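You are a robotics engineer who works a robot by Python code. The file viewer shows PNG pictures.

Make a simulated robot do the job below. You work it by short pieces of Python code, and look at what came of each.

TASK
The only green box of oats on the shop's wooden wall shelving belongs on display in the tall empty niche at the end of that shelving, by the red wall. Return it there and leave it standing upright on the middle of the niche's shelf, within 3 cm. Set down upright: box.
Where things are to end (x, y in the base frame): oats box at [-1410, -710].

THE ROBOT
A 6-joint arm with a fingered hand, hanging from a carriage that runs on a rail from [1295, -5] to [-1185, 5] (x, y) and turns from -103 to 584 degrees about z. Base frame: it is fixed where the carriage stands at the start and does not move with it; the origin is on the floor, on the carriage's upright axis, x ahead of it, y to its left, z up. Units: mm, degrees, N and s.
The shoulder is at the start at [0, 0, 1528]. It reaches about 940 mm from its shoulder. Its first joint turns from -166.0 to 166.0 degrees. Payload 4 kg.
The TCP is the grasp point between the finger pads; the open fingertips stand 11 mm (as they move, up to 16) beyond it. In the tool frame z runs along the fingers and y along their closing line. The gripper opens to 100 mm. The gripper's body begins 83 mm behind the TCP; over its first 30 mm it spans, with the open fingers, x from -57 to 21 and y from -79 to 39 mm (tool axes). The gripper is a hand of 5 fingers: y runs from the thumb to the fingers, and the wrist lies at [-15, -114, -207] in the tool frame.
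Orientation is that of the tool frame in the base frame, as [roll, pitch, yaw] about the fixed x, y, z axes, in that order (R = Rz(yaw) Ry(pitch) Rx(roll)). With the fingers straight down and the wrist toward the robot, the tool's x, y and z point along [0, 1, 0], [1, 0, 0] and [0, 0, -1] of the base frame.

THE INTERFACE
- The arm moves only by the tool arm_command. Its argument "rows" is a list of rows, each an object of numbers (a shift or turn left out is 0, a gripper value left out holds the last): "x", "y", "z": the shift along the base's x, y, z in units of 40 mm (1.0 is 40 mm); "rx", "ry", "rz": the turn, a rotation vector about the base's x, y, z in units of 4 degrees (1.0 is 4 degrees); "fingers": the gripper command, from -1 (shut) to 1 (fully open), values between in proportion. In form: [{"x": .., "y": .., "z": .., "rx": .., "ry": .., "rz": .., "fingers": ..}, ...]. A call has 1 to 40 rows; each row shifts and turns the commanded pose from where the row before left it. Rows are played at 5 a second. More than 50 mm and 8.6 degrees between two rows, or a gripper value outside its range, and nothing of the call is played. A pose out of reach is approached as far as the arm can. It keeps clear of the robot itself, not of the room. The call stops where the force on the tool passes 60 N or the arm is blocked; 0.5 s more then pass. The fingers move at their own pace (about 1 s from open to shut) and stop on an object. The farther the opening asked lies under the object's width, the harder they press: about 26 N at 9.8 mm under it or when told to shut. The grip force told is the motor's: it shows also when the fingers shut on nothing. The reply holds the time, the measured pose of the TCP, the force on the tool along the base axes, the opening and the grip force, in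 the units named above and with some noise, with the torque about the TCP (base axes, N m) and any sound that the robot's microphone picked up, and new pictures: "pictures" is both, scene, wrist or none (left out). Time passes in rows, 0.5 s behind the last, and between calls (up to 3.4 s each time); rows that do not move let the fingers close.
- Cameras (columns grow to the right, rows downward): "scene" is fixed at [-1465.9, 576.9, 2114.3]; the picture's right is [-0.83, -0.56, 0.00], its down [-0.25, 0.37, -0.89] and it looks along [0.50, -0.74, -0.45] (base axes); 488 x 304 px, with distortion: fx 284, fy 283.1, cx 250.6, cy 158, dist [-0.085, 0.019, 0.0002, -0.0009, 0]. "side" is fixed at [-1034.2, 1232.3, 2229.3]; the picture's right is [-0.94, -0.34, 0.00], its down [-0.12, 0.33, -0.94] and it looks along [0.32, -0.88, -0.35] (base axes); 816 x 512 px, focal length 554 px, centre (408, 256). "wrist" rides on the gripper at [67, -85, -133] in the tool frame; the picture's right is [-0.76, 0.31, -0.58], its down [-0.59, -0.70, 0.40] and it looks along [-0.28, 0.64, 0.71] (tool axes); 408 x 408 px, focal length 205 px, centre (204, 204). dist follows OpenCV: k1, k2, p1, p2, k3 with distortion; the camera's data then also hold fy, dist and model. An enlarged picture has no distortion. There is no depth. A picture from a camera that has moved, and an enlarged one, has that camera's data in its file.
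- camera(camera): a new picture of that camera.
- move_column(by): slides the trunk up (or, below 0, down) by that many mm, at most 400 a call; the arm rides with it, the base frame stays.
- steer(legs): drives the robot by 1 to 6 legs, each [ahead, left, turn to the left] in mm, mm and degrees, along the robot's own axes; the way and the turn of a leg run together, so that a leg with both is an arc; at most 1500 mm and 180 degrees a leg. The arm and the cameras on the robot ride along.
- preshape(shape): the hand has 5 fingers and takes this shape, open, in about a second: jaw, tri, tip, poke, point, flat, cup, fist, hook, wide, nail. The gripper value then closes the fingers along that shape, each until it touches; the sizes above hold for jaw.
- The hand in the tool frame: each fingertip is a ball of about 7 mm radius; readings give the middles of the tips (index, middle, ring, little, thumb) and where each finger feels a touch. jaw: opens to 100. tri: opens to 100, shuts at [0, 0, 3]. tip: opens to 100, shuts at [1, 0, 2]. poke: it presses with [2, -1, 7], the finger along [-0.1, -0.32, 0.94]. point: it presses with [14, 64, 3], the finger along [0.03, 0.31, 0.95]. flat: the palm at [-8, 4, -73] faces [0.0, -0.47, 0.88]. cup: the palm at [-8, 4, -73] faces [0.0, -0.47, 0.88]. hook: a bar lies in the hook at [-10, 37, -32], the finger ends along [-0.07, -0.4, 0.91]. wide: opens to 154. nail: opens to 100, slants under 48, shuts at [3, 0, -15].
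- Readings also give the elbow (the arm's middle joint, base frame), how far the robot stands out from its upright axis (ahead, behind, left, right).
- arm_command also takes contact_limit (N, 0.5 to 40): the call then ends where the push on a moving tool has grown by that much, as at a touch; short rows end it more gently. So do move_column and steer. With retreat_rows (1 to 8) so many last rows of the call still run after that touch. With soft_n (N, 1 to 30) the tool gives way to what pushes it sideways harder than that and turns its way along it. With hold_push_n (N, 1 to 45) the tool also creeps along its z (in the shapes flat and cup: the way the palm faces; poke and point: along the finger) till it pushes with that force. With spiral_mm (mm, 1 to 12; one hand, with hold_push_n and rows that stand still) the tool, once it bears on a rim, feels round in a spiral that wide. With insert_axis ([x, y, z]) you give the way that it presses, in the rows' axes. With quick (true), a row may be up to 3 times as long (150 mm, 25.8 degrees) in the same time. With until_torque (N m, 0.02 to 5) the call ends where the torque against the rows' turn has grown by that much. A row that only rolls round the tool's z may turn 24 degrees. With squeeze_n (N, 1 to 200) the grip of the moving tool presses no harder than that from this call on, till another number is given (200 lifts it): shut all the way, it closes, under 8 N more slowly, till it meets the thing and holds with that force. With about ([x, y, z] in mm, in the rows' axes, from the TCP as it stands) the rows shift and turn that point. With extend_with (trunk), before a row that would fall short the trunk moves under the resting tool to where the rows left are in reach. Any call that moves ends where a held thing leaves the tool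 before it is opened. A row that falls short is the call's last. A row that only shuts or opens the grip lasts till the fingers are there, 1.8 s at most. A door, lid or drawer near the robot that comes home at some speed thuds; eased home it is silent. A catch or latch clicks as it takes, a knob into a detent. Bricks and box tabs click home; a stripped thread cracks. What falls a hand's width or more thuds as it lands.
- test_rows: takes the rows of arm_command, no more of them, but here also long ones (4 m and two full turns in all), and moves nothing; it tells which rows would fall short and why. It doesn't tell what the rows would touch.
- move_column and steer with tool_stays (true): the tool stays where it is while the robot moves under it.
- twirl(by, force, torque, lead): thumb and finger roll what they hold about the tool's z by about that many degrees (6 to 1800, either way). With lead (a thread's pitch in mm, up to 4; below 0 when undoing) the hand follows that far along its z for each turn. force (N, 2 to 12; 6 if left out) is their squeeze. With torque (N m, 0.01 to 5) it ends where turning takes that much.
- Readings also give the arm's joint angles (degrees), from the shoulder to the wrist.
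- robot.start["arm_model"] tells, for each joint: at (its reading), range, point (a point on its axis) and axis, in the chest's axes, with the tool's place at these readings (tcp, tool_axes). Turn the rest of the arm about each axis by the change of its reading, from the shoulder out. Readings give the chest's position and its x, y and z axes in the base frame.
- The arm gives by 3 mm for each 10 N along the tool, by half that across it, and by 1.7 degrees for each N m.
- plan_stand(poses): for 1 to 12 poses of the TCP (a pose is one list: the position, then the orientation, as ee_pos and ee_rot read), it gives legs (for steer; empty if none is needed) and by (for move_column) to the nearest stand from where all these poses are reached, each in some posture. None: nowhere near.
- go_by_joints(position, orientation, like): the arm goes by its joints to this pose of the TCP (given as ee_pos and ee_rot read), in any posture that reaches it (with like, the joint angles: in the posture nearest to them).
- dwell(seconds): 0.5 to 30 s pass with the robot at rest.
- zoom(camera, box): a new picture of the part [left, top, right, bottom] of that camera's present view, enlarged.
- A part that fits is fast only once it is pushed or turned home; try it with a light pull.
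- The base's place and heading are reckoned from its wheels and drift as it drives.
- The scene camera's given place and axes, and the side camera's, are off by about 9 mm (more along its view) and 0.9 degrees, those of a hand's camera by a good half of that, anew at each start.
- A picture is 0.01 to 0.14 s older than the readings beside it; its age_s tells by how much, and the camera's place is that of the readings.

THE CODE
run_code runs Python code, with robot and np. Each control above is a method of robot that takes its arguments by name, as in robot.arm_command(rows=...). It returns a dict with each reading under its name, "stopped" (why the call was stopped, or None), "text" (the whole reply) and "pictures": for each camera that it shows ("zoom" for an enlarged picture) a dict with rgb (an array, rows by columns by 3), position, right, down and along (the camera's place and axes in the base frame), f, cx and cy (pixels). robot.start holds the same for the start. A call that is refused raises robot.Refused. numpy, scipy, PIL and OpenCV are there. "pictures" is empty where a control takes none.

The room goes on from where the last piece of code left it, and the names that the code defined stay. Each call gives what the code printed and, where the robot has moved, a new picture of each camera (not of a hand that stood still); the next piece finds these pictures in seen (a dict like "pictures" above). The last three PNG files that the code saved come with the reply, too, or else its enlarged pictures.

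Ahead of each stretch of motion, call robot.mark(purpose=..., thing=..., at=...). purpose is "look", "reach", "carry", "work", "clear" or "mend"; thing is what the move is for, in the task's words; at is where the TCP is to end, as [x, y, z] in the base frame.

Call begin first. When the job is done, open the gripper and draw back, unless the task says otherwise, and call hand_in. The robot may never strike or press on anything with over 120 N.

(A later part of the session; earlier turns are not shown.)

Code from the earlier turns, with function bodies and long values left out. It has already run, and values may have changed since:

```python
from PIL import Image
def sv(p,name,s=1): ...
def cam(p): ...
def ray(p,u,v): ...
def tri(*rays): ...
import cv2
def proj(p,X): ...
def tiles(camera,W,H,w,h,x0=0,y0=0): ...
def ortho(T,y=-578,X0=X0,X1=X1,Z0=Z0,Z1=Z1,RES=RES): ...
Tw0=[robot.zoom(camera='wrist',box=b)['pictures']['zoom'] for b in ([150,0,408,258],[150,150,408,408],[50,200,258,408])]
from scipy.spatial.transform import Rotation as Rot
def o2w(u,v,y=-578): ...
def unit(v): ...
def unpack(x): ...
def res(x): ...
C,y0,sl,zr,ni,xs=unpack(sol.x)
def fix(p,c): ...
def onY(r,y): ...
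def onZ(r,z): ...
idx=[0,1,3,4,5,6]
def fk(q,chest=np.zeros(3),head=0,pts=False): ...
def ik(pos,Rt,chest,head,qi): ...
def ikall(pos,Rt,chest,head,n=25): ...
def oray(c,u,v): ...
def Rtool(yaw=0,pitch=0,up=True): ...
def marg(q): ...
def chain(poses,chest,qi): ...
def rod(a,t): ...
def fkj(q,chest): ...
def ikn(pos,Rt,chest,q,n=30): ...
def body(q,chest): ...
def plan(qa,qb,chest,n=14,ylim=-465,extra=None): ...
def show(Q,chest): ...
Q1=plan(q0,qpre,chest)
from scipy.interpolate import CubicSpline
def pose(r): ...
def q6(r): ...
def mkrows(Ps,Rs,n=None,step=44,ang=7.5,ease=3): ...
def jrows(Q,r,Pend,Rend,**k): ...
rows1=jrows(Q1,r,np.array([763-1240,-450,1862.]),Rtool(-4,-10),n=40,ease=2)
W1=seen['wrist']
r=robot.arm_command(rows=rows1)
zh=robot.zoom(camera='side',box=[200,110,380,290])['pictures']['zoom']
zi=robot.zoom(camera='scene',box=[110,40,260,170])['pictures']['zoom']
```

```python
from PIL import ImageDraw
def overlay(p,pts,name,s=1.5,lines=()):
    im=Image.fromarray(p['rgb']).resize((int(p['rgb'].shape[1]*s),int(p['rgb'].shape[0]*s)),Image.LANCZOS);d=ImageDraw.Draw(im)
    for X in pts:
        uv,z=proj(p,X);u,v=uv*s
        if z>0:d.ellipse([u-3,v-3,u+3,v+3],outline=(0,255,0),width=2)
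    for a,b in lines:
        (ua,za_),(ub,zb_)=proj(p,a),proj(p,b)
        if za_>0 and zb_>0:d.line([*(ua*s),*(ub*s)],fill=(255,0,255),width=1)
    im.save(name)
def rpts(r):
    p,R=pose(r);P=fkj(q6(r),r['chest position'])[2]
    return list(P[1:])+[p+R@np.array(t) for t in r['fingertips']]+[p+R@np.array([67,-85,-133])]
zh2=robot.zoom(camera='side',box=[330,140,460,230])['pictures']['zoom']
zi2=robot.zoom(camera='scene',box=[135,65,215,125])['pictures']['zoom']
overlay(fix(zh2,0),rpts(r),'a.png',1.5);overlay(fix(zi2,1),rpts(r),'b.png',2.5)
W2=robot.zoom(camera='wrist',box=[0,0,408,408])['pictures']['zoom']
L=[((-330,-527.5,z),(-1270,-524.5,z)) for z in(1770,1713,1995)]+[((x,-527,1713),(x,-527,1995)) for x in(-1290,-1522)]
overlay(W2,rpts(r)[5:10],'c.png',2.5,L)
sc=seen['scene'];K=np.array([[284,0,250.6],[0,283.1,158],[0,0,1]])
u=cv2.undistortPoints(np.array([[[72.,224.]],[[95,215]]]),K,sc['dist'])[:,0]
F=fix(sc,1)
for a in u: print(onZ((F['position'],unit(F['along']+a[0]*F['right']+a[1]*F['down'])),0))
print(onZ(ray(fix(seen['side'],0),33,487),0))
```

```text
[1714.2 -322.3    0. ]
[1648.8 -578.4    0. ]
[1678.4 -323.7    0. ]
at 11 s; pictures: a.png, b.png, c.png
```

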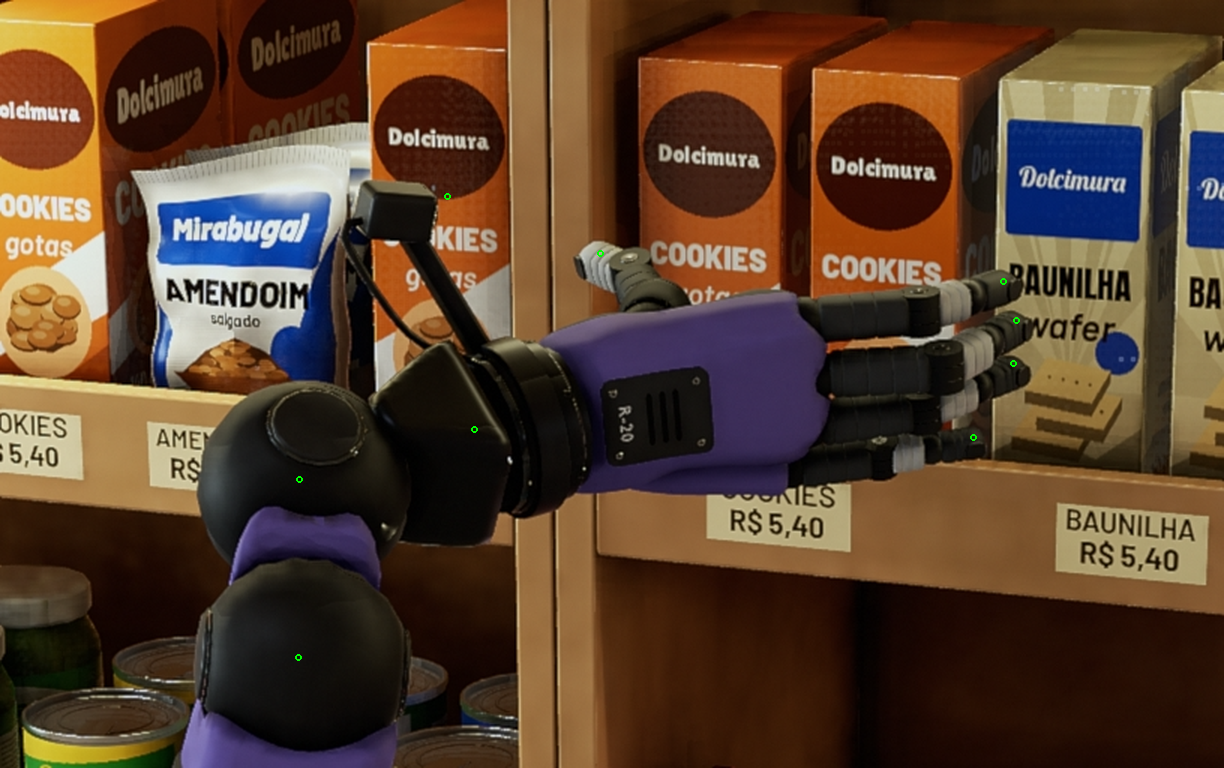

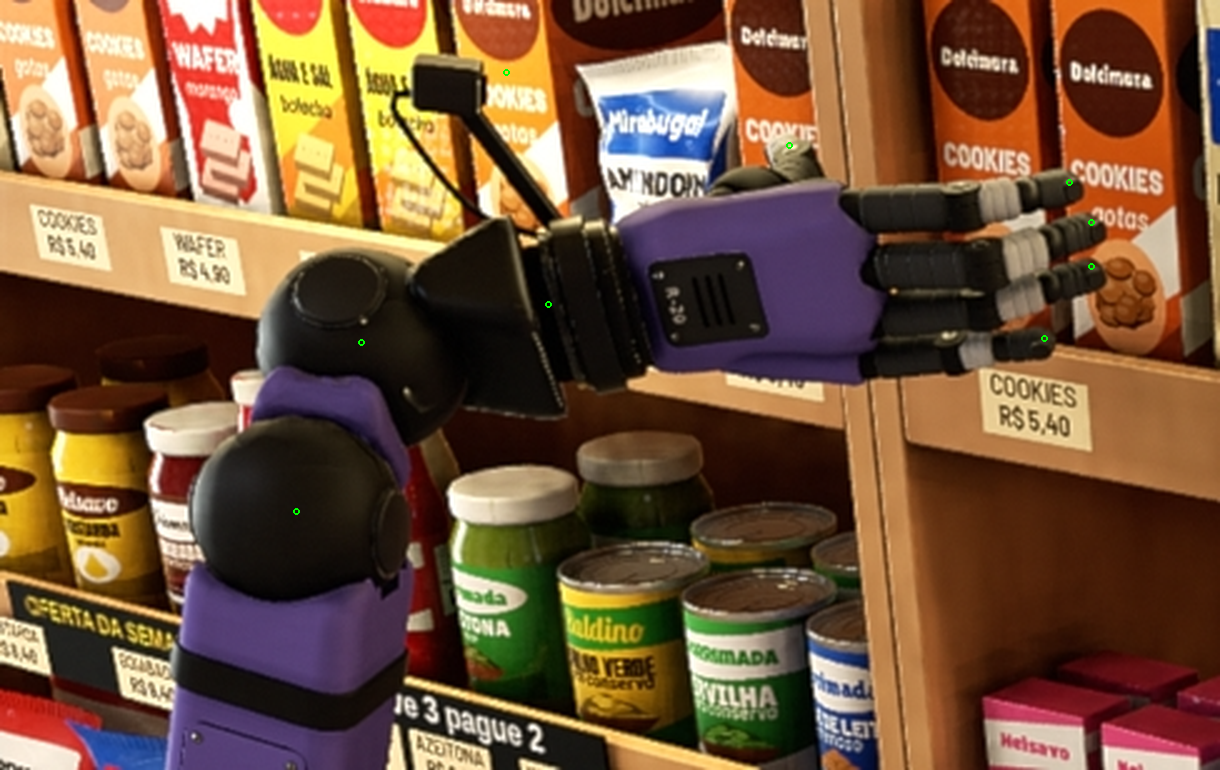

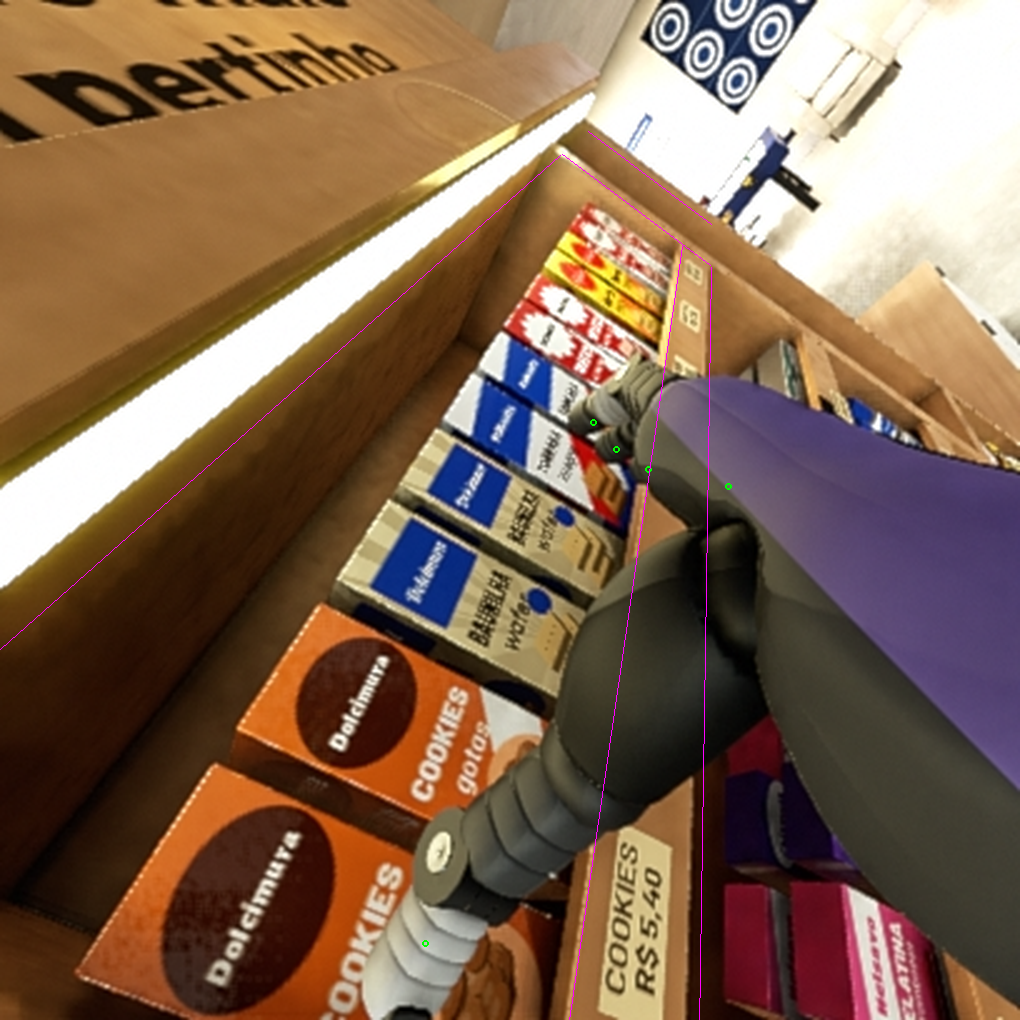

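```python
r=robot.steer(legs=[[1238,0,0]]);print(r['text'])
zj=robot.zoom(camera='side',box=[95,110,215,200])['pictures']['zoom']
zk=robot.zoom(camera='scene',box=[62,38,122,88])['pictures']['zoom']
W3=robot.zoom(camera='wrist',box=[0,0,408,408])['pictures']['zoom']
overlay(fix(zj,0),rpts(r),'a.png',1.5);overlay(fix(zk,1),rpts(r),'b.png',2.5);overlay(W3,rpts(r)[5:10],'c.png',2.5)
```

```text
time: 17.4
ee_pos: [761.3, -465.9, 1862.0]
ee_rot: [1.0, -79.8, 85.9]
force: [-0.9, -0.5, 0.7]
torque: [-0.01, 0.0, 0.01]
gripper_width: 153.9
grip_force: 0.0
shape: wide
fingertips: [[5.3, 81.4, -19.6], [-11.3, 84.3, -15.3], [-27.1, 83.6, -19.2], [-47.6, 76.0, -43.0], [-0.1, -85.7, -13.7]]
joint angles: [151.7, 65.3, 0.0, 107.0, -52.1, -64.5, 148.1]
elbow: [923.9, -180.2, 1520.1]
trunk travel left (down, up): [-595.0, 5.0]
robot x, y, heading: [1229.1, -7.6, 1.6]
stands out: [298.0, 570.0, 96.0, 456.0]
chest position: [1229.3, -6.2, 1641.1]
chest axes: [[0.9998, 0.0206, 0.0001], [-0.0206, 0.9998, -0.0003], [-0.0001, 0.0003, 1.0]]
at 17 s; pictures: scene, wrist, side, a.png, b.png, c.png
```

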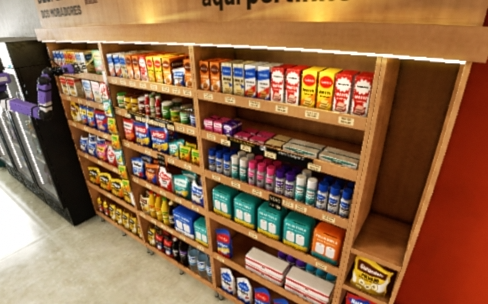

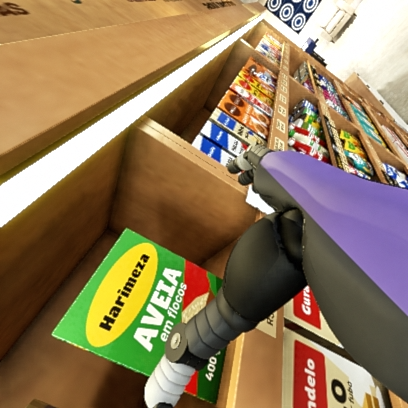

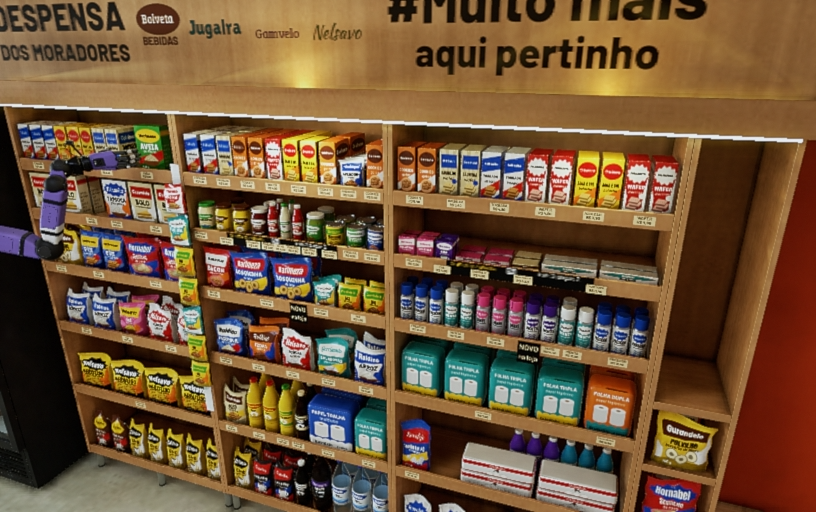

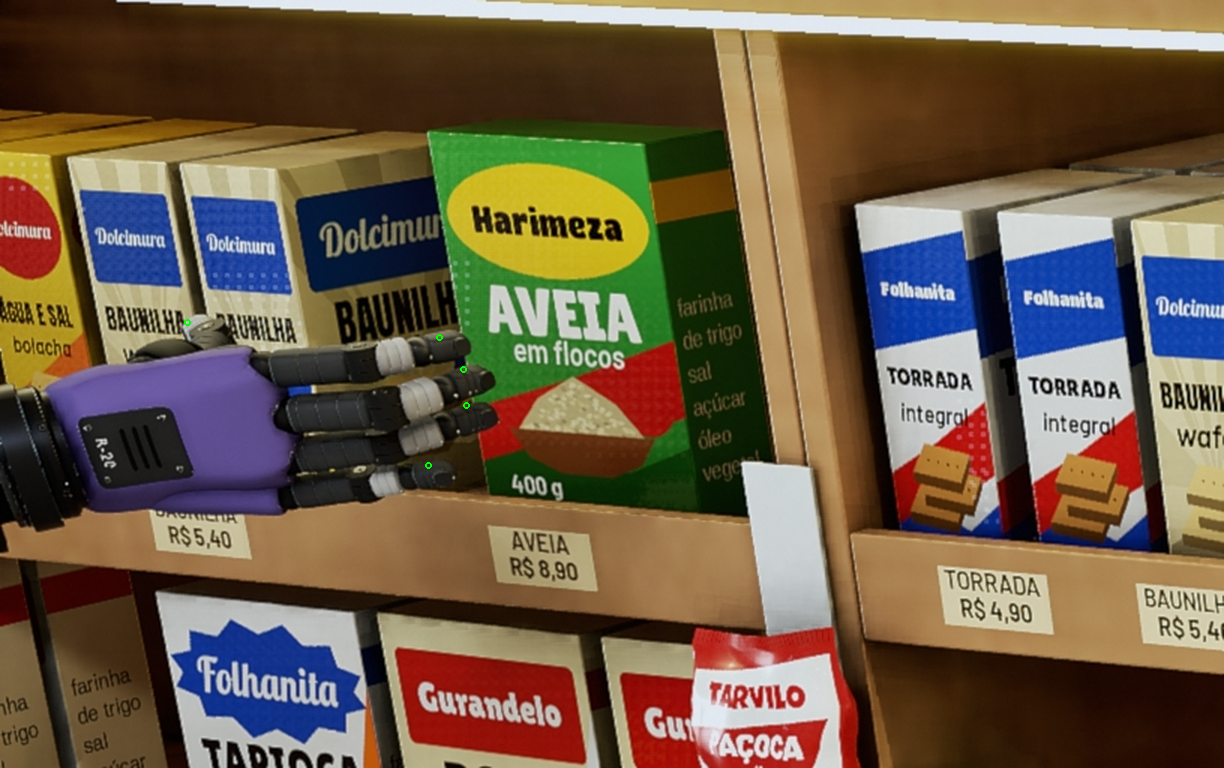

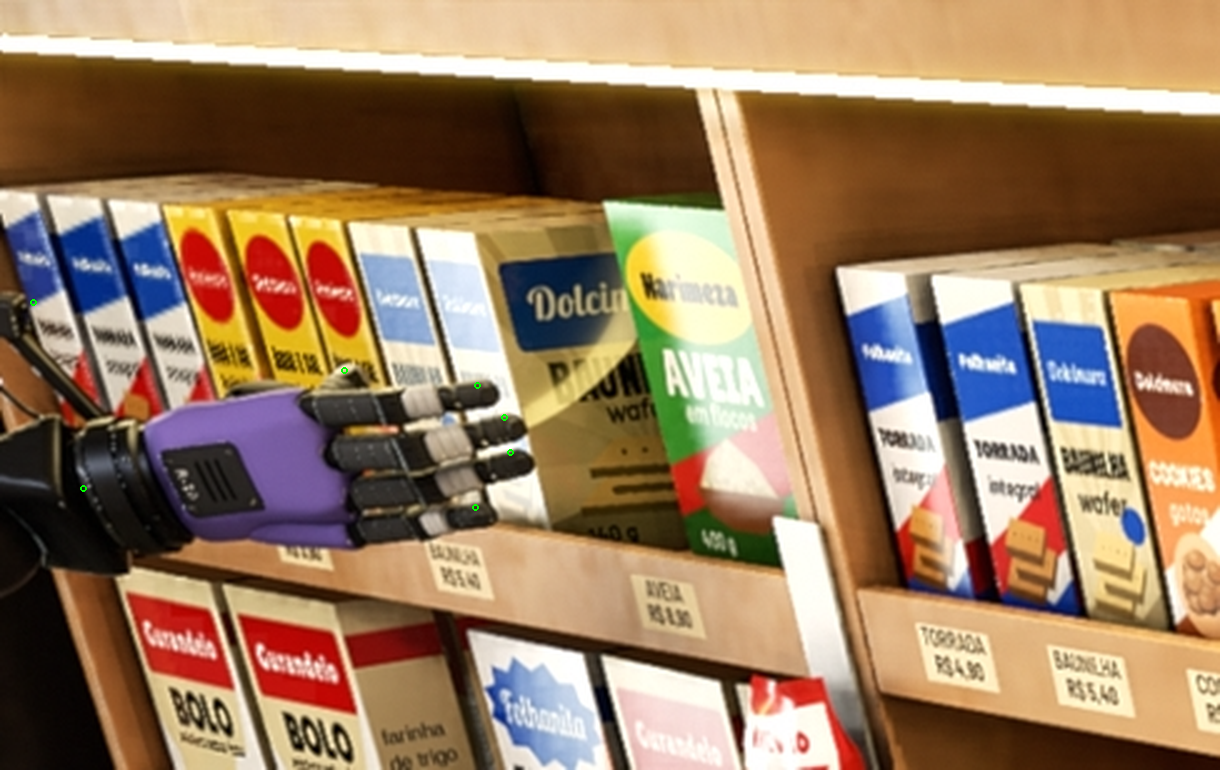

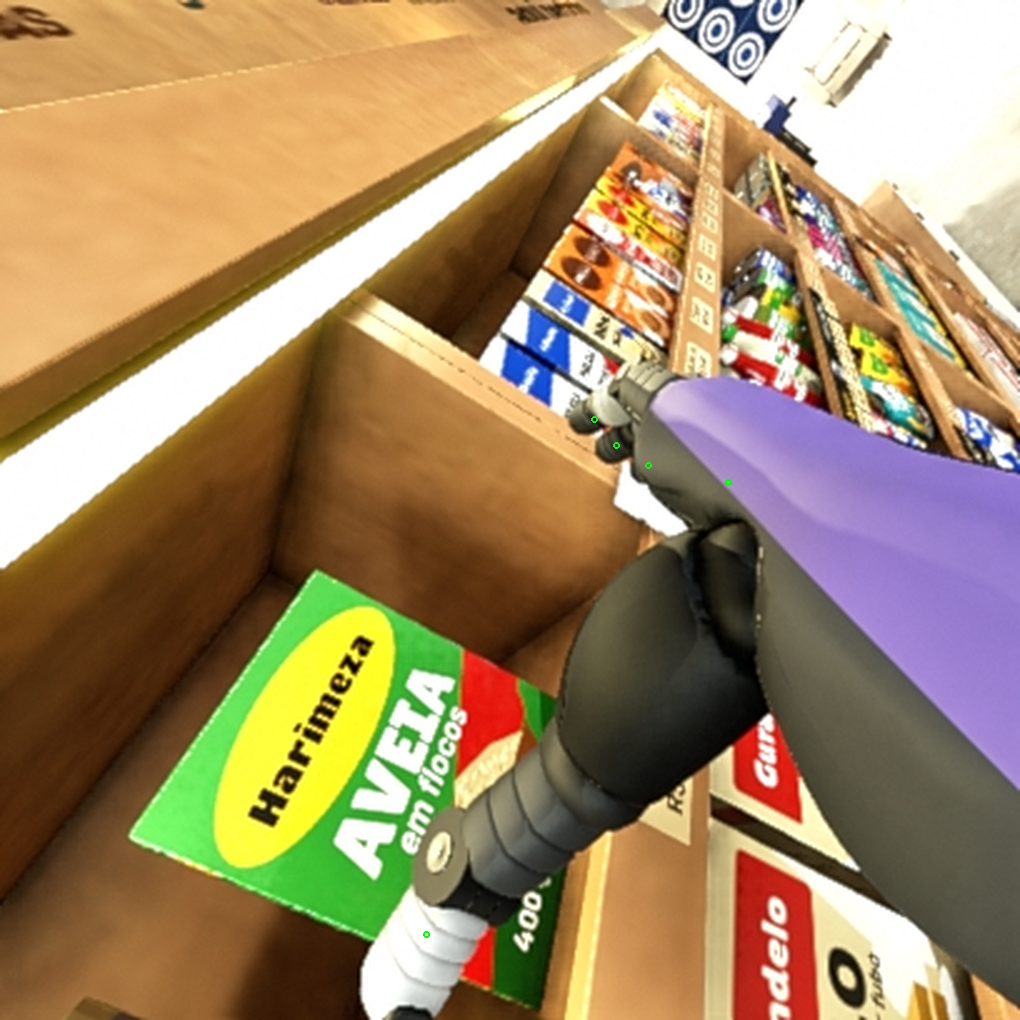

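```python
J=fix(zj,0)
TL=onZ(ray(J,427/1.5,131/1.5),1929.8);TR=onZ(ray(J,643/1.5,143/1.5),1929.8);TRb=onZ(ray(J,722/1.5,130/1.5),1929.8)
print(TL,TR,TRb,np.linalg.norm(TL-TR),np.linalg.norm(TR-TRb))
print('TR at y-601',onY(ray(J,643/1.5,143/1.5),-601))
Wf=W3
for nm,Wf in(('raw',W3),):
  for y in(-595,-600,-605,-610):
    print(nm,y,[onY(ray(Wf,u/2.5,v/2.5),y) for u,v in((129,837),(317,570),(538,1010))])
print('tri TL',tri(ray(J,427/1.5,131/1.5),ray(W3,129/2.5,837/2.5)),'TR',tri(ray(J,643/1.5,143/1.5),ray(W3,317/2.5,570/2.5)))
Wa=robot.zoom(camera='wrist',box=[30,208,250,408])['pictures']['zoom']
sv(Wa,'a.png',2.5)
Wb=robot.zoom(camera='wrist',box=[100,90,300,290])['pictures']['zoom']
sv(Wb,'b.png',2.5)
print(cam(W3))
```

```text
[ 833.7 -604.2 1929.8] [ 701.6 -604.1 1929.8] [ 700.2 -655.5 1929.8] 132.10003785010815 51.41906261300373
TR at y-601 [ 698.6 -601.  1930.3]
raw -595 [array([ 848.5, -595. , 1933.6]), array([ 716.9, -595. , 1935. ]), array([ 847.1, -595. , 1751.1])]
raw -600 [array([ 848.4, -600. , 1934.2]), array([ 714.3, -600. , 1935.5]), array([ 846.9, -600. , 1748.2])]
raw -605 [array([ 848.2, -605. , 1934.7]), array([ 711.7, -605. , 1936.1]), array([ 846.8, -605. , 1745.3])]
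raw -610 [array([ 848.1, -610. , 1935.2]), array([ 709.1, -610. , 1936.6]), array([ 846.6, -610. , 1742.5])]
tri TL (array([ 846.9, -615.8, 1931.8]), [4.1, 4.1]) TR (array([ 708.2, -610.3, 1932.7]), [4.0, 4.0])
{'position': array([ 855.5, -328.2, 1905.1]), 'right': array([-0.29,  0.45, -0.84]), 'down': array([ 0.67, -0.53, -0.51]), 'along': array([-0.68, -0.72, -0.15]), 'f': 205.0, 'cx': 204.0, 'cy': 204.0, 'age_s': 0.02}
at 17 s; pictures: a.png, b.png
```

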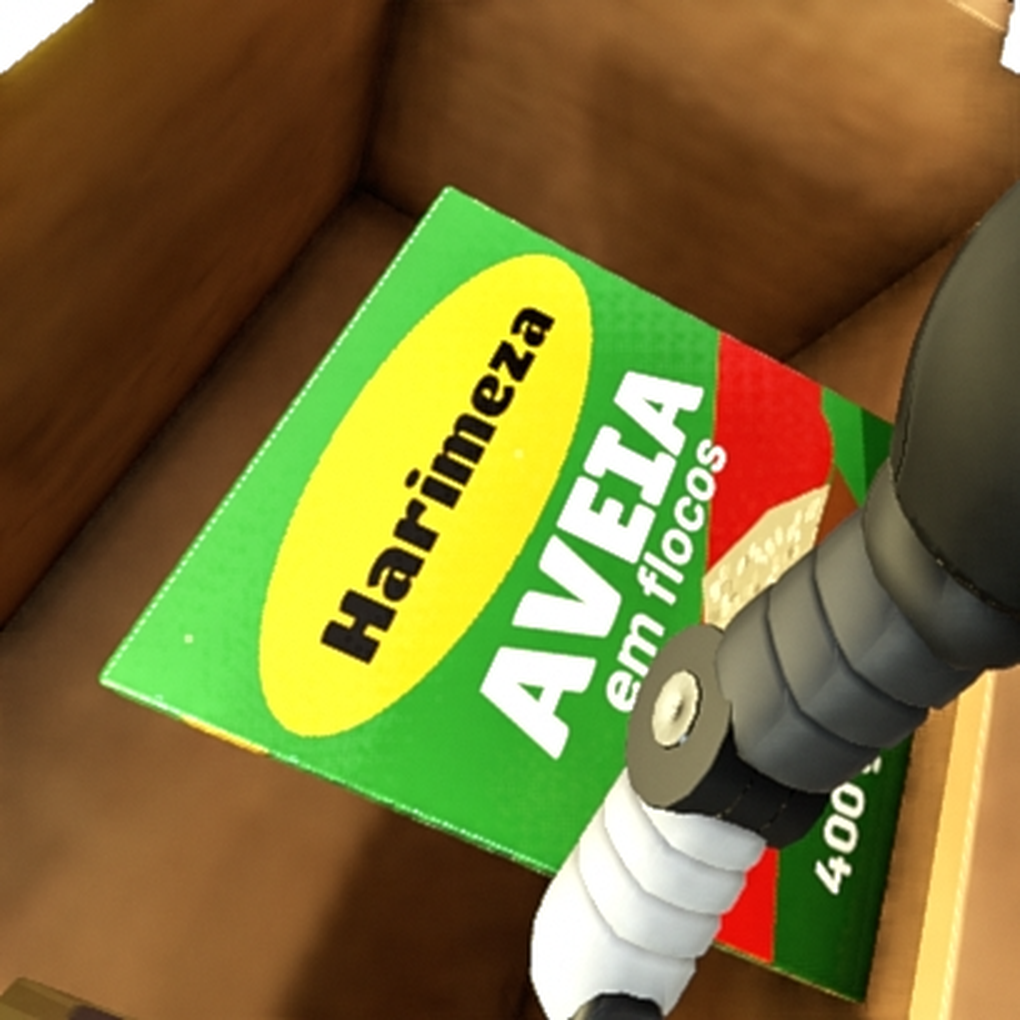

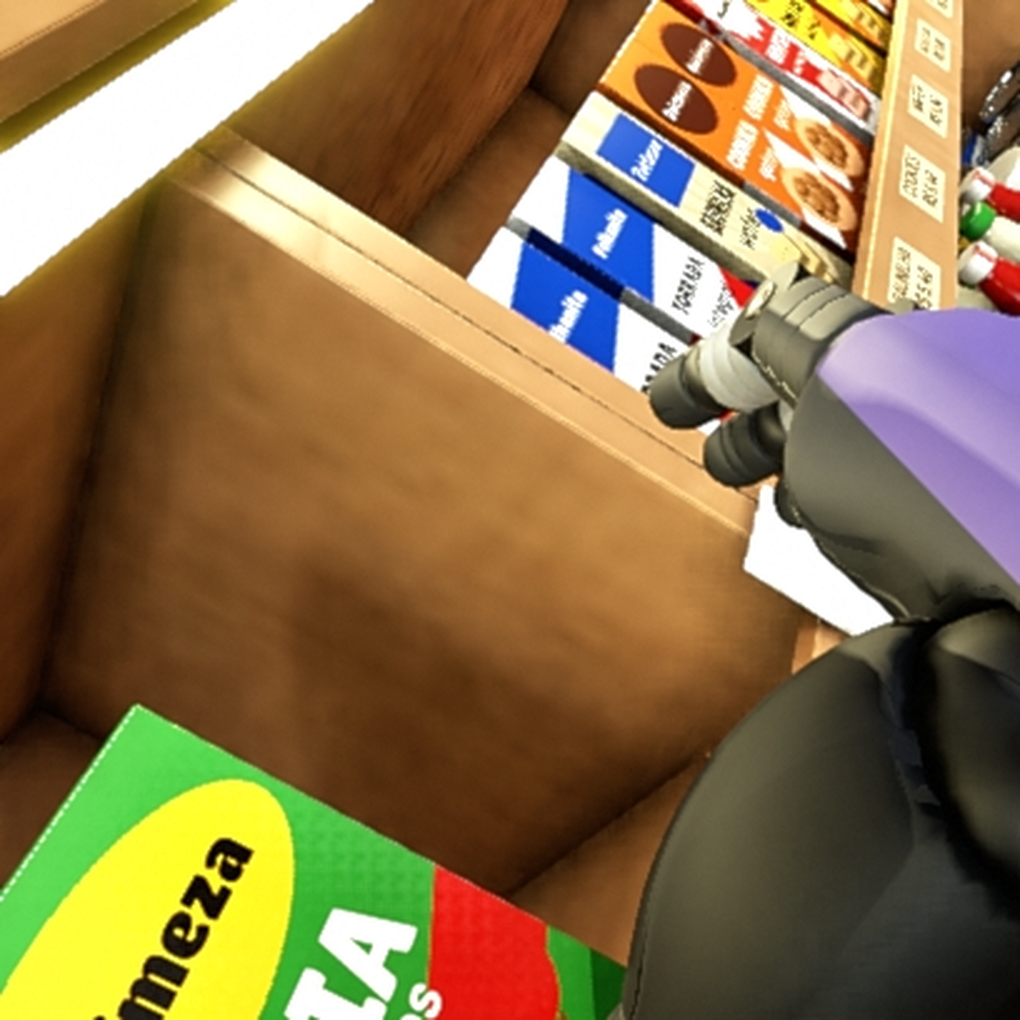

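```python
pS,RS=pose(robot.start)
dC=RS.T@C[2,:3];dRw=RS.T@Rot.from_rotvec(np.radians(C[2,3:])).as_matrix()@RS
def fixw(p,r):
    _,R=pose(r);q=dict(p);q['position']=p['position']+R@dC
    for k in('right','down','along'):q[k]=R@dRw@R.T@p[k]
    return q
Wc=fixw(Wa,r)
for y in(-598,-602,-606): print(y,[onY(ray(Wc,u/2.5,v/2.5),y) for u,v in((100,683),(449,186),(864,1001))])
p,R=pose(r)
def intool(ry,p,R): return R.T@(ry[0]-p),R.T@ry[1]
def onX(r_,x): o,d=r_;return (o+d*(x-o[0])/d[0]).round(1)
Wd=fixw(W3,r)
for n,uv,x in [('IP pin',(440,855),10),('thumb inner distal',(362,975),0),('inner IP',(418,840),0),('inner prox',(490,780),0),('inner prox2',(555,720),0),('thenar',(575,640),0),('thenar2',(620,575),0),('thenar3',(680,535),0),('idx tip',(585,417),5),('idx pip pin',(635,357),13),('palm edge',(635,450),0)]:
    print(n,onX(intool(ray(Wd,uv[0]/2.5,uv[1]/2.5),p,R),x))
pp,RR=np.array([-478.3,-450.4,1861.9]),Rot.from_euler('xyz',[0.7,-79.9,85.1],degrees=True).as_matrix()
Sa,Sb=fix(zh2,0),fix(zi2,1)
for n,a,b in [('idx knuckle',(805,317),(848,208)),('idx pip pin',(922,291),(962,186)),('idx white end',(968,298),(1015,198)),('idx end',(1022,284),(1084,184)),('mid pip pin',(945,348),(988,241)),('thumb pin',(630,257),(790,160)),('wrist ball',(303,482),(365,345))]:
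    X,e=tri(ray(Sa,a[0]/1.5,a[1]/1.5),ray(Sb,b[0]/2.5,b[1]/2.5));print(n,(RR.T@(X-pp)).round(0),e)
```

```text
-598 [array([ 850.8, -598. , 1934.2]), array([ 718.1, -598. , 1935. ]), array([ 849.5, -598. , 1749.7])]
-602 [array([ 850.7, -602. , 1934.7]), array([ 716.1, -602. , 1935.4]), array([ 849.4, -602. , 1747.4])]
-606 [array([ 850.6, -606. , 1935.1]), array([ 714. , -606. , 1935.9]), array([ 849.3, -606. , 1745.1])]
IP pin [ 10.  -75.9 -26.5]
thumb inner distal [  0.  -98.2   7.8]
inner IP [  0.  -71.6   5.4]
inner prox [  0.  -57.7 -19.1]
inner prox2 [  0.  -45.3 -38. ]
thenar [  0.  -24.9 -37.7]
thenar2 [  0.   -9.  -49.3]
thenar3 [  0.   -4.2 -67.2]
idx tip [  5.   85.5 -11.9]
idx pip pin [ 13.   80.8 -48.1]
palm edge [  0.   44.8 -43.4]
idx knuckle [ 11.  28. -82.] [0.1, 0.1]
idx pip pin [ 15.  64. -56.] [0.1, 0.1]
idx white end [  7.  77. -43.] [0.3, 0.3]
idx end [  5.  89. -19.] [0.2, 0.2]
mid pip pin [ -6.  72. -57.] [0.8, 0.8]
thumb pin [  4. -66. -30.] [2.3, 2.3]
wrist ball [ -15. -115. -207.] [0.0, 0.0]
at 17 s; pictures: none, as the robot has not moved
```

```python
def path(r,wps,**k):
    p0,R0=pose(r);P=[p0]+[np.array(w[0],float) for w in wps];Rr=[R0]+[w[1] for w in wps]
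    from scipy.interpolate import PchipInterpolator
    rv=np.array([Rot.from_matrix(a@R0.T).as_rotvec() for a in Rr]);P=np.array(P)
    s=np.r_[0,np.cumsum(np.maximum(np.linalg.norm(np.diff(P,axis=0),axis=1),300*np.linalg.norm(np.diff(rv,axis=0),axis=1)))]
    u=np.linspace(0,s[-1],200);Ps=PchipInterpolator(s,P)(u);Rv=PchipInterpolator(s,rv)(u)
    return mkrows(Ps,[Rot.from_rotvec(v).as_matrix()@R0 for v in Rv],**k)
rows=path(r,[((781,-550,1865),Rtool(0,-10)),((782,-592,1865),Rtool(0,-10))],step=24,ease=2)
print(len(rows),robot.test_rows(rows=rows)['text'])
robot.mark(purpose='reach',thing='green box of oats',at=[782,-628,1865])
r=robot.arm_command(rows=rows);print(r['text'])
zj=robot.zoom(camera='side',box=[95,110,195,185])['pictures']['zoom']
W4=robot.zoom(camera='wrist',box=[0,0,408,408])['pictures']['zoom']
overlay(fix(zj,0),[x+[-17,0,0] for x in rpts(r)],'a.png',1.5);overlay(fixw(W4,r),rpts(r)[5:10],'c.png',2.5,[((849,-601,1934),(716,-601,1934)),((849,-601,1934),(849,-601,1747)),((716,-601,1747),(716,-601,1934))])
```

```text
8 every row is in reach
fingertips at the last pose, as now bent (base frame): [[700.0, -572.0, 1868.0], [698.0, -578.0, 1852.0], [698.0, -578.0, 1835.0], [706.0, -558.0, 1812.0], [867.0, -578.0, 1863.0]]
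time: 19.5
ee_pos: [782.1, -594.0, 1866.3]
ee_rot: [-0.4, -80.1, 90.4]
force: [-0.1, 0.5, -1.1]
torque: [0.0, 0.01, 0.0]
gripper_width: 153.9
grip_force: 0.1
shape: wide
fingertips: [[5.3, 81.4, -19.6], [-11.3, 84.3, -15.3], [-27.1, 83.6, -19.2], [-47.6, 76.0, -43.0], [-0.1, -85.7, -13.7]]
joint angles: [133.6, 66.2, 0.0, 92.1, -10.1, -60.1, 105.6]
elbow: [991.2, -267.3, 1528.0]
joints allow a turn about the tool's z of: [10.0, -110.0]
trunk travel left (down, up): [-595.0, 5.0]
robot x, y, heading: [1228.8, -7.4, 1.6]
stands out: [298.0, 553.0, 100.0, 579.0]
chest position: [1229.0, -5.9, 1641.1]
chest axes: [[0.9998, 0.0205, 0.0], [-0.0205, 0.9998, -0.0001], [0.0, 0.0001, 1.0]]
at 20 s; pictures: scene, wrist, side, a.png, c.png
```

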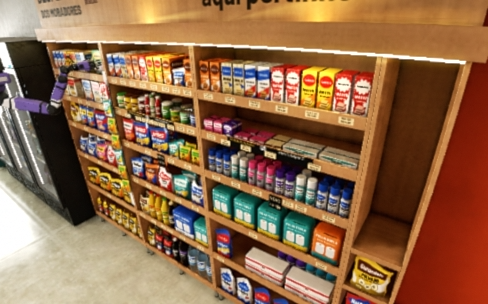

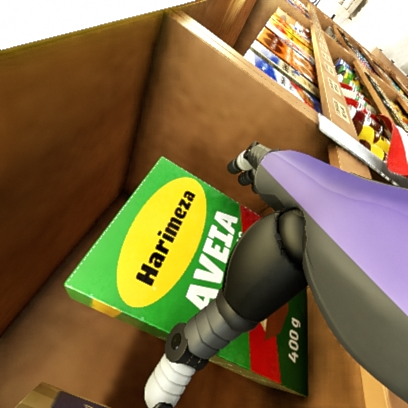

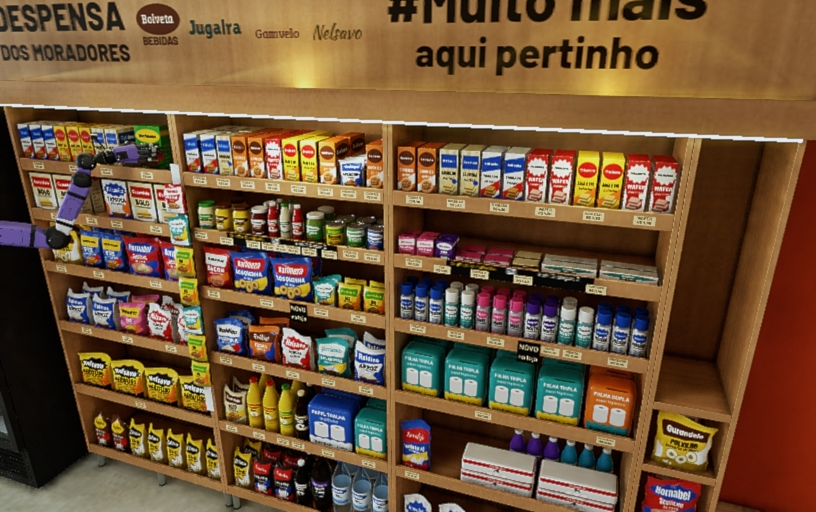

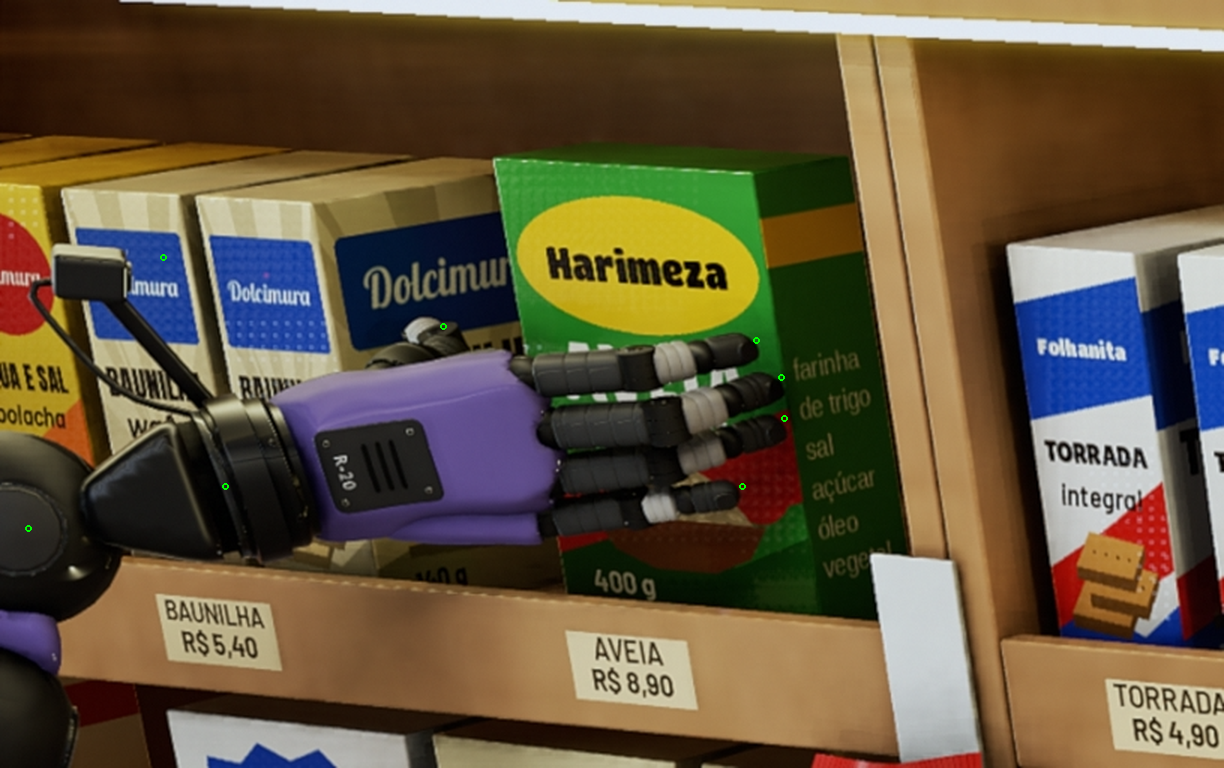

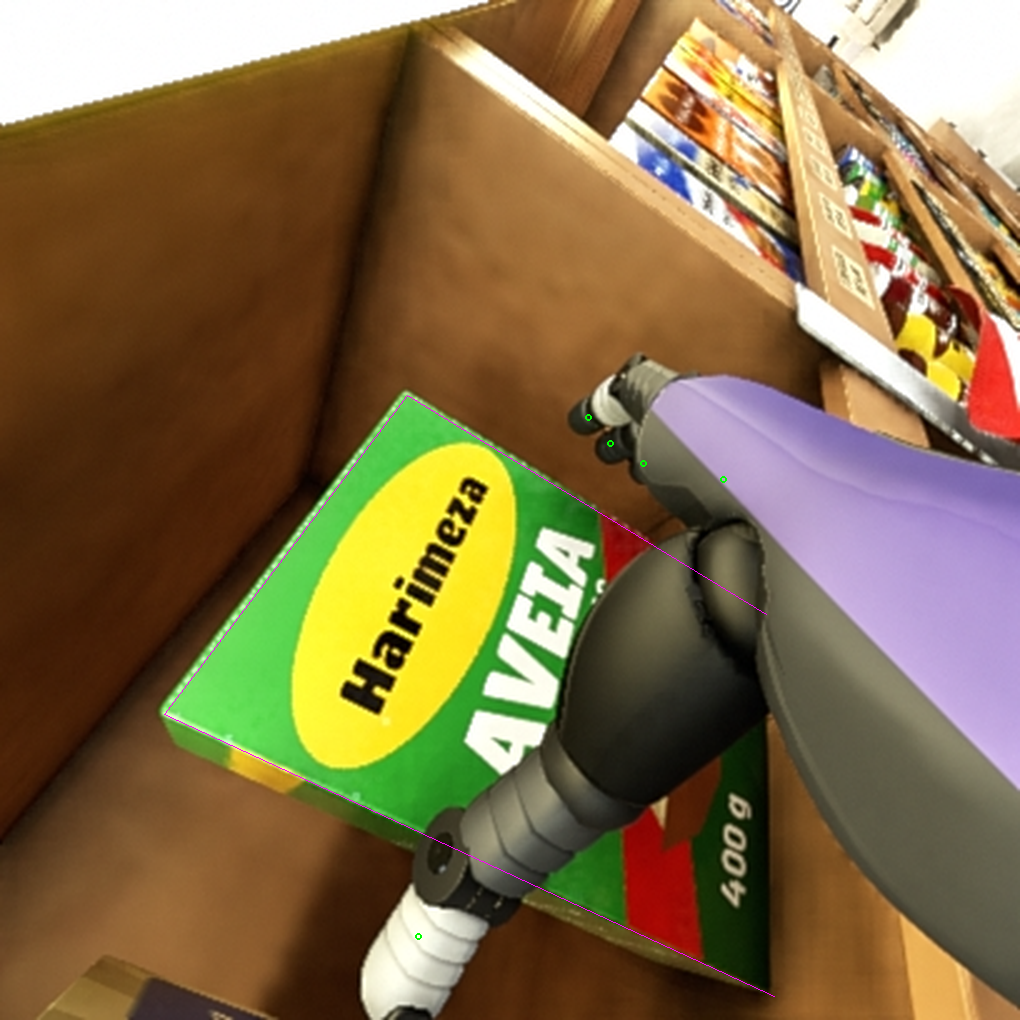

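```python
W4c=fixw(W4,r);p4,R4=pose(r)
print('TL',tri(ray(Wc,100/2.5,683/2.5),ray(W4c,160/2.5,712/2.5)))
print('TR',tri(ray(Wc,449/2.5,186/2.5),ray(W4c,405/2.5,391/2.5)))
print('BL',tri(ray(Wc,864/2.5,1001/2.5),ray(W4c,770/2.5,990/2.5)))
for n,w,a in [('pin',(440,853),(630,257)),('tip centre',(400,985),(596,256)),('cap',(410,1020),(578,265)),('prox',(520,830),(655,295))]:
    print(n,tri(intool(ray(W4c,w[0]/2.5,w[1]/2.5),p4,R4),intool(ray(Sa,a[0]/1.5,a[1]/1.5),pp,RR)))
for n,w,a in [('idx tip',(585,417),(1006,288)),('mid tip',(611,447),(1014,328)),('idx pin',(637,360),(922,291))]:
    print(n,tri(intool(ray(W4c,w[0]/2.5,w[1]/2.5),p4,R4),intool(ray(Sa,a[0]/1.5,a[1]/1.5),pp,RR)))
Wt=robot.zoom(camera='wrist',box=[120,270,258,408])['pictures']['zoom'];sv(Wt,'a.png',2)
im=Image.fromarray(zh2['rgb']).crop((350,130,500,240)).resize((1050,770),Image.LANCZOS);im.save('b.png')
im=Image.fromarray(Tw0[2]['rgb']).resize((816,816),Image.LANCZOS);im.save('c.png')
```

```text
TL (array([ 850.9, -585.5, 1932.6]), [0.3, 0.3])
TR (array([ 718.6, -597.2, 1934.9]), [0.0, 0.0])
BL (array([ 848.7, -602. , 1747.6]), [0.7, 0.7])
pin (array([  1.7, -71.7, -16.4]), [1.0, 1.0])
tip centre (array([ -6.8, -94.3,  -0.9]), [0.0, 0.0])
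cap (array([ -7.3, -98.1,  -9.1]), [0.4, 0.4])
prox (array([-12.6, -61.2, -20.3]), [0.3, 0.3])
idx tip (array([  4.3,  82.3, -18.7]), [1.6, 1.6])
mid tip (array([-13.3,  83.3, -15.1]), [1.2, 1.2])
idx pin (array([ 15.9,  65.3, -59.1]), [0.3, 0.3])
at 20 s; pictures: a.png, b.png, c.png
```

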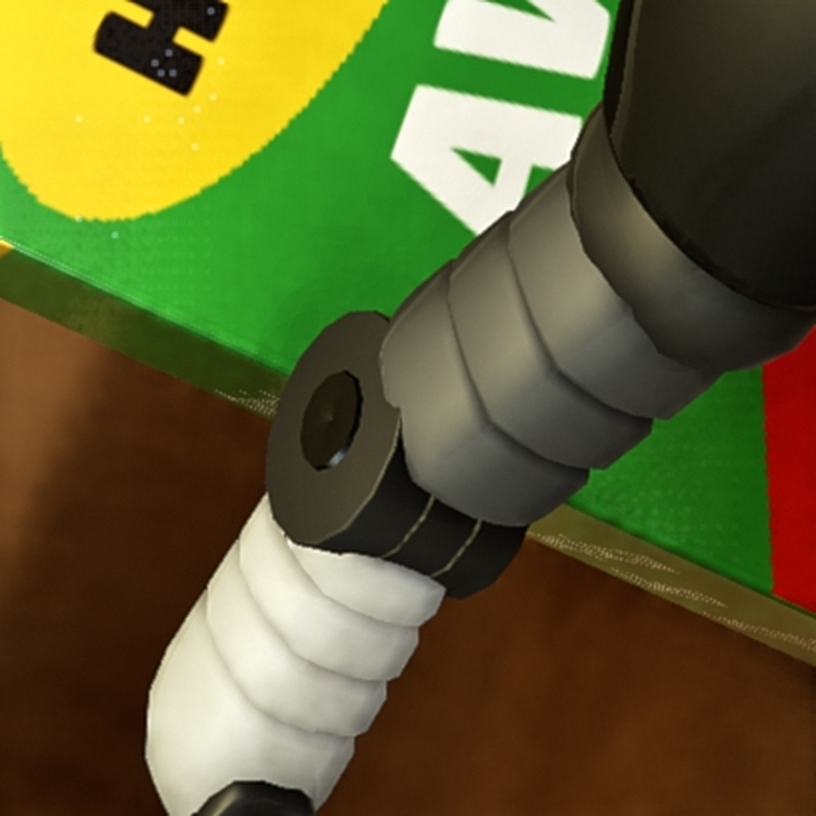

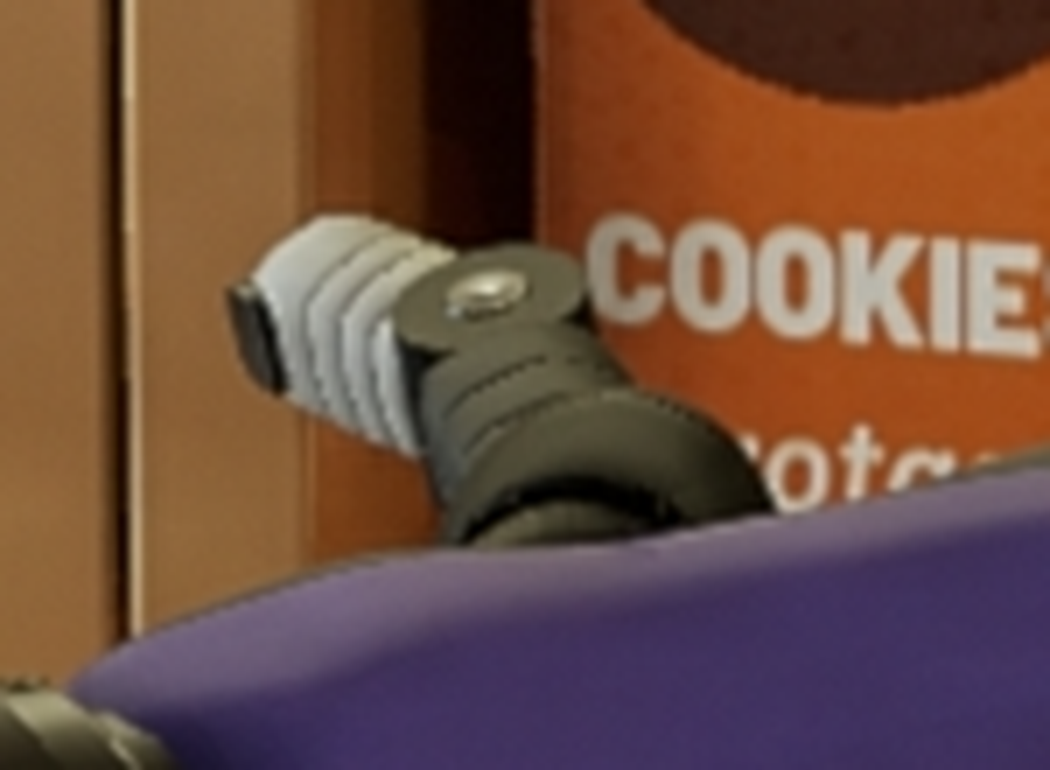

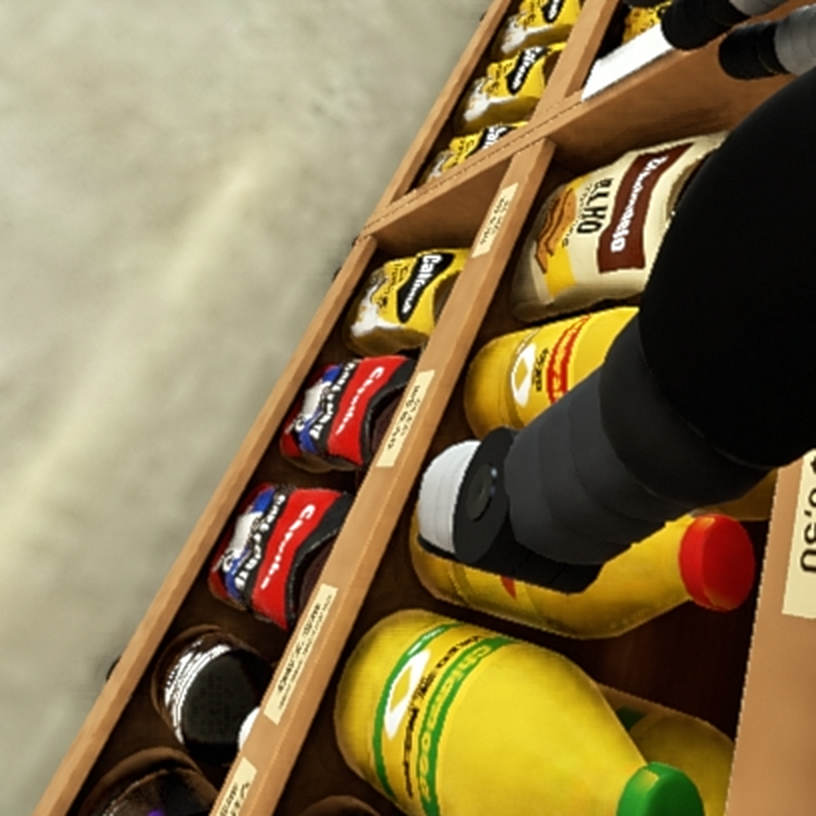

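```python
rows=path(r,[((784,-620,1865),Rtool(5,-10))],step=8,ang=2,ease=1)
print(len(rows),robot.test_rows(rows=rows)['text'])
robot.mark(purpose='reach',thing='green box of oats',at=[784,-620,1865])
r=robot.arm_command(rows=rows,contact_limit=5);print(r['text'])
def look(r,box=[95,110,195,185],lines=()):
    zj=robot.zoom(camera='side',box=box)['pictures']['zoom']
    W=robot.zoom(camera='wrist',box=[0,0,408,408])['pictures']['zoom']
    sv(zj,'a.png',1.5);overlay(fixw(W,r),rpts(r)[5:10],'c.png',2.5,lines);return fix(zj,0),fixw(W,r)
BL_=[((850,-601,1934),(716,-601,1934)),((850,-601,1934),(849,-601,1747)),((716,-601,1747),(716,-601,1934))]
zj5,W5=look(r,lines=BL_)
```

```text
5 every row is in reach
fingertips at the last pose, as now bent (base frame): [[700.0, -605.0, 1867.0], [699.0, -612.0, 1851.0], [699.0, -612.0, 1833.0], [705.0, -591.0, 1811.0], [867.0, -597.0, 1862.0]]
time: 21.1
ee_pos: [782.7, -617.8, 1864.1]
ee_rot: [-1.3, -80.1, 96.2]
force: [-1.4, 1.3, 0.1]
torque: [0.02, 0.07, -0.02]
gripper_width: 153.9
grip_force: 0.1
shape: wide
fingertips: [[5.3, 81.4, -19.6], [-11.3, 84.3, -15.3], [-27.3, 84.8, -20.0], [-47.6, 76.0, -43.0], [-0.1, -85.7, -13.7]]
touch: [-, -, [-28.7, 73.9, -26.9], -, -]
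joint angles: [135.0, 68.2, 0.0, 86.1, -19.6, -54.7, 113.9]
elbow: [984.0, -263.2, 1537.1]
joints allow a turn about the tool's z of: [30.0, -100.0]
trunk travel left (down, up): [-595.0, 5.0]
robot x, y, heading: [1228.8, -7.4, 1.6]
stands out: [298.0, 555.0, 100.0, 604.0]
chest position: [1228.9, -5.8, 1641.1]
chest axes: [[0.9998, 0.0205, 0.0], [-0.0205, 0.9998, 0.0], [0.0, 0.0, 1.0]]
at 21 s; pictures: scene, wrist, side, a.png, c.png
```

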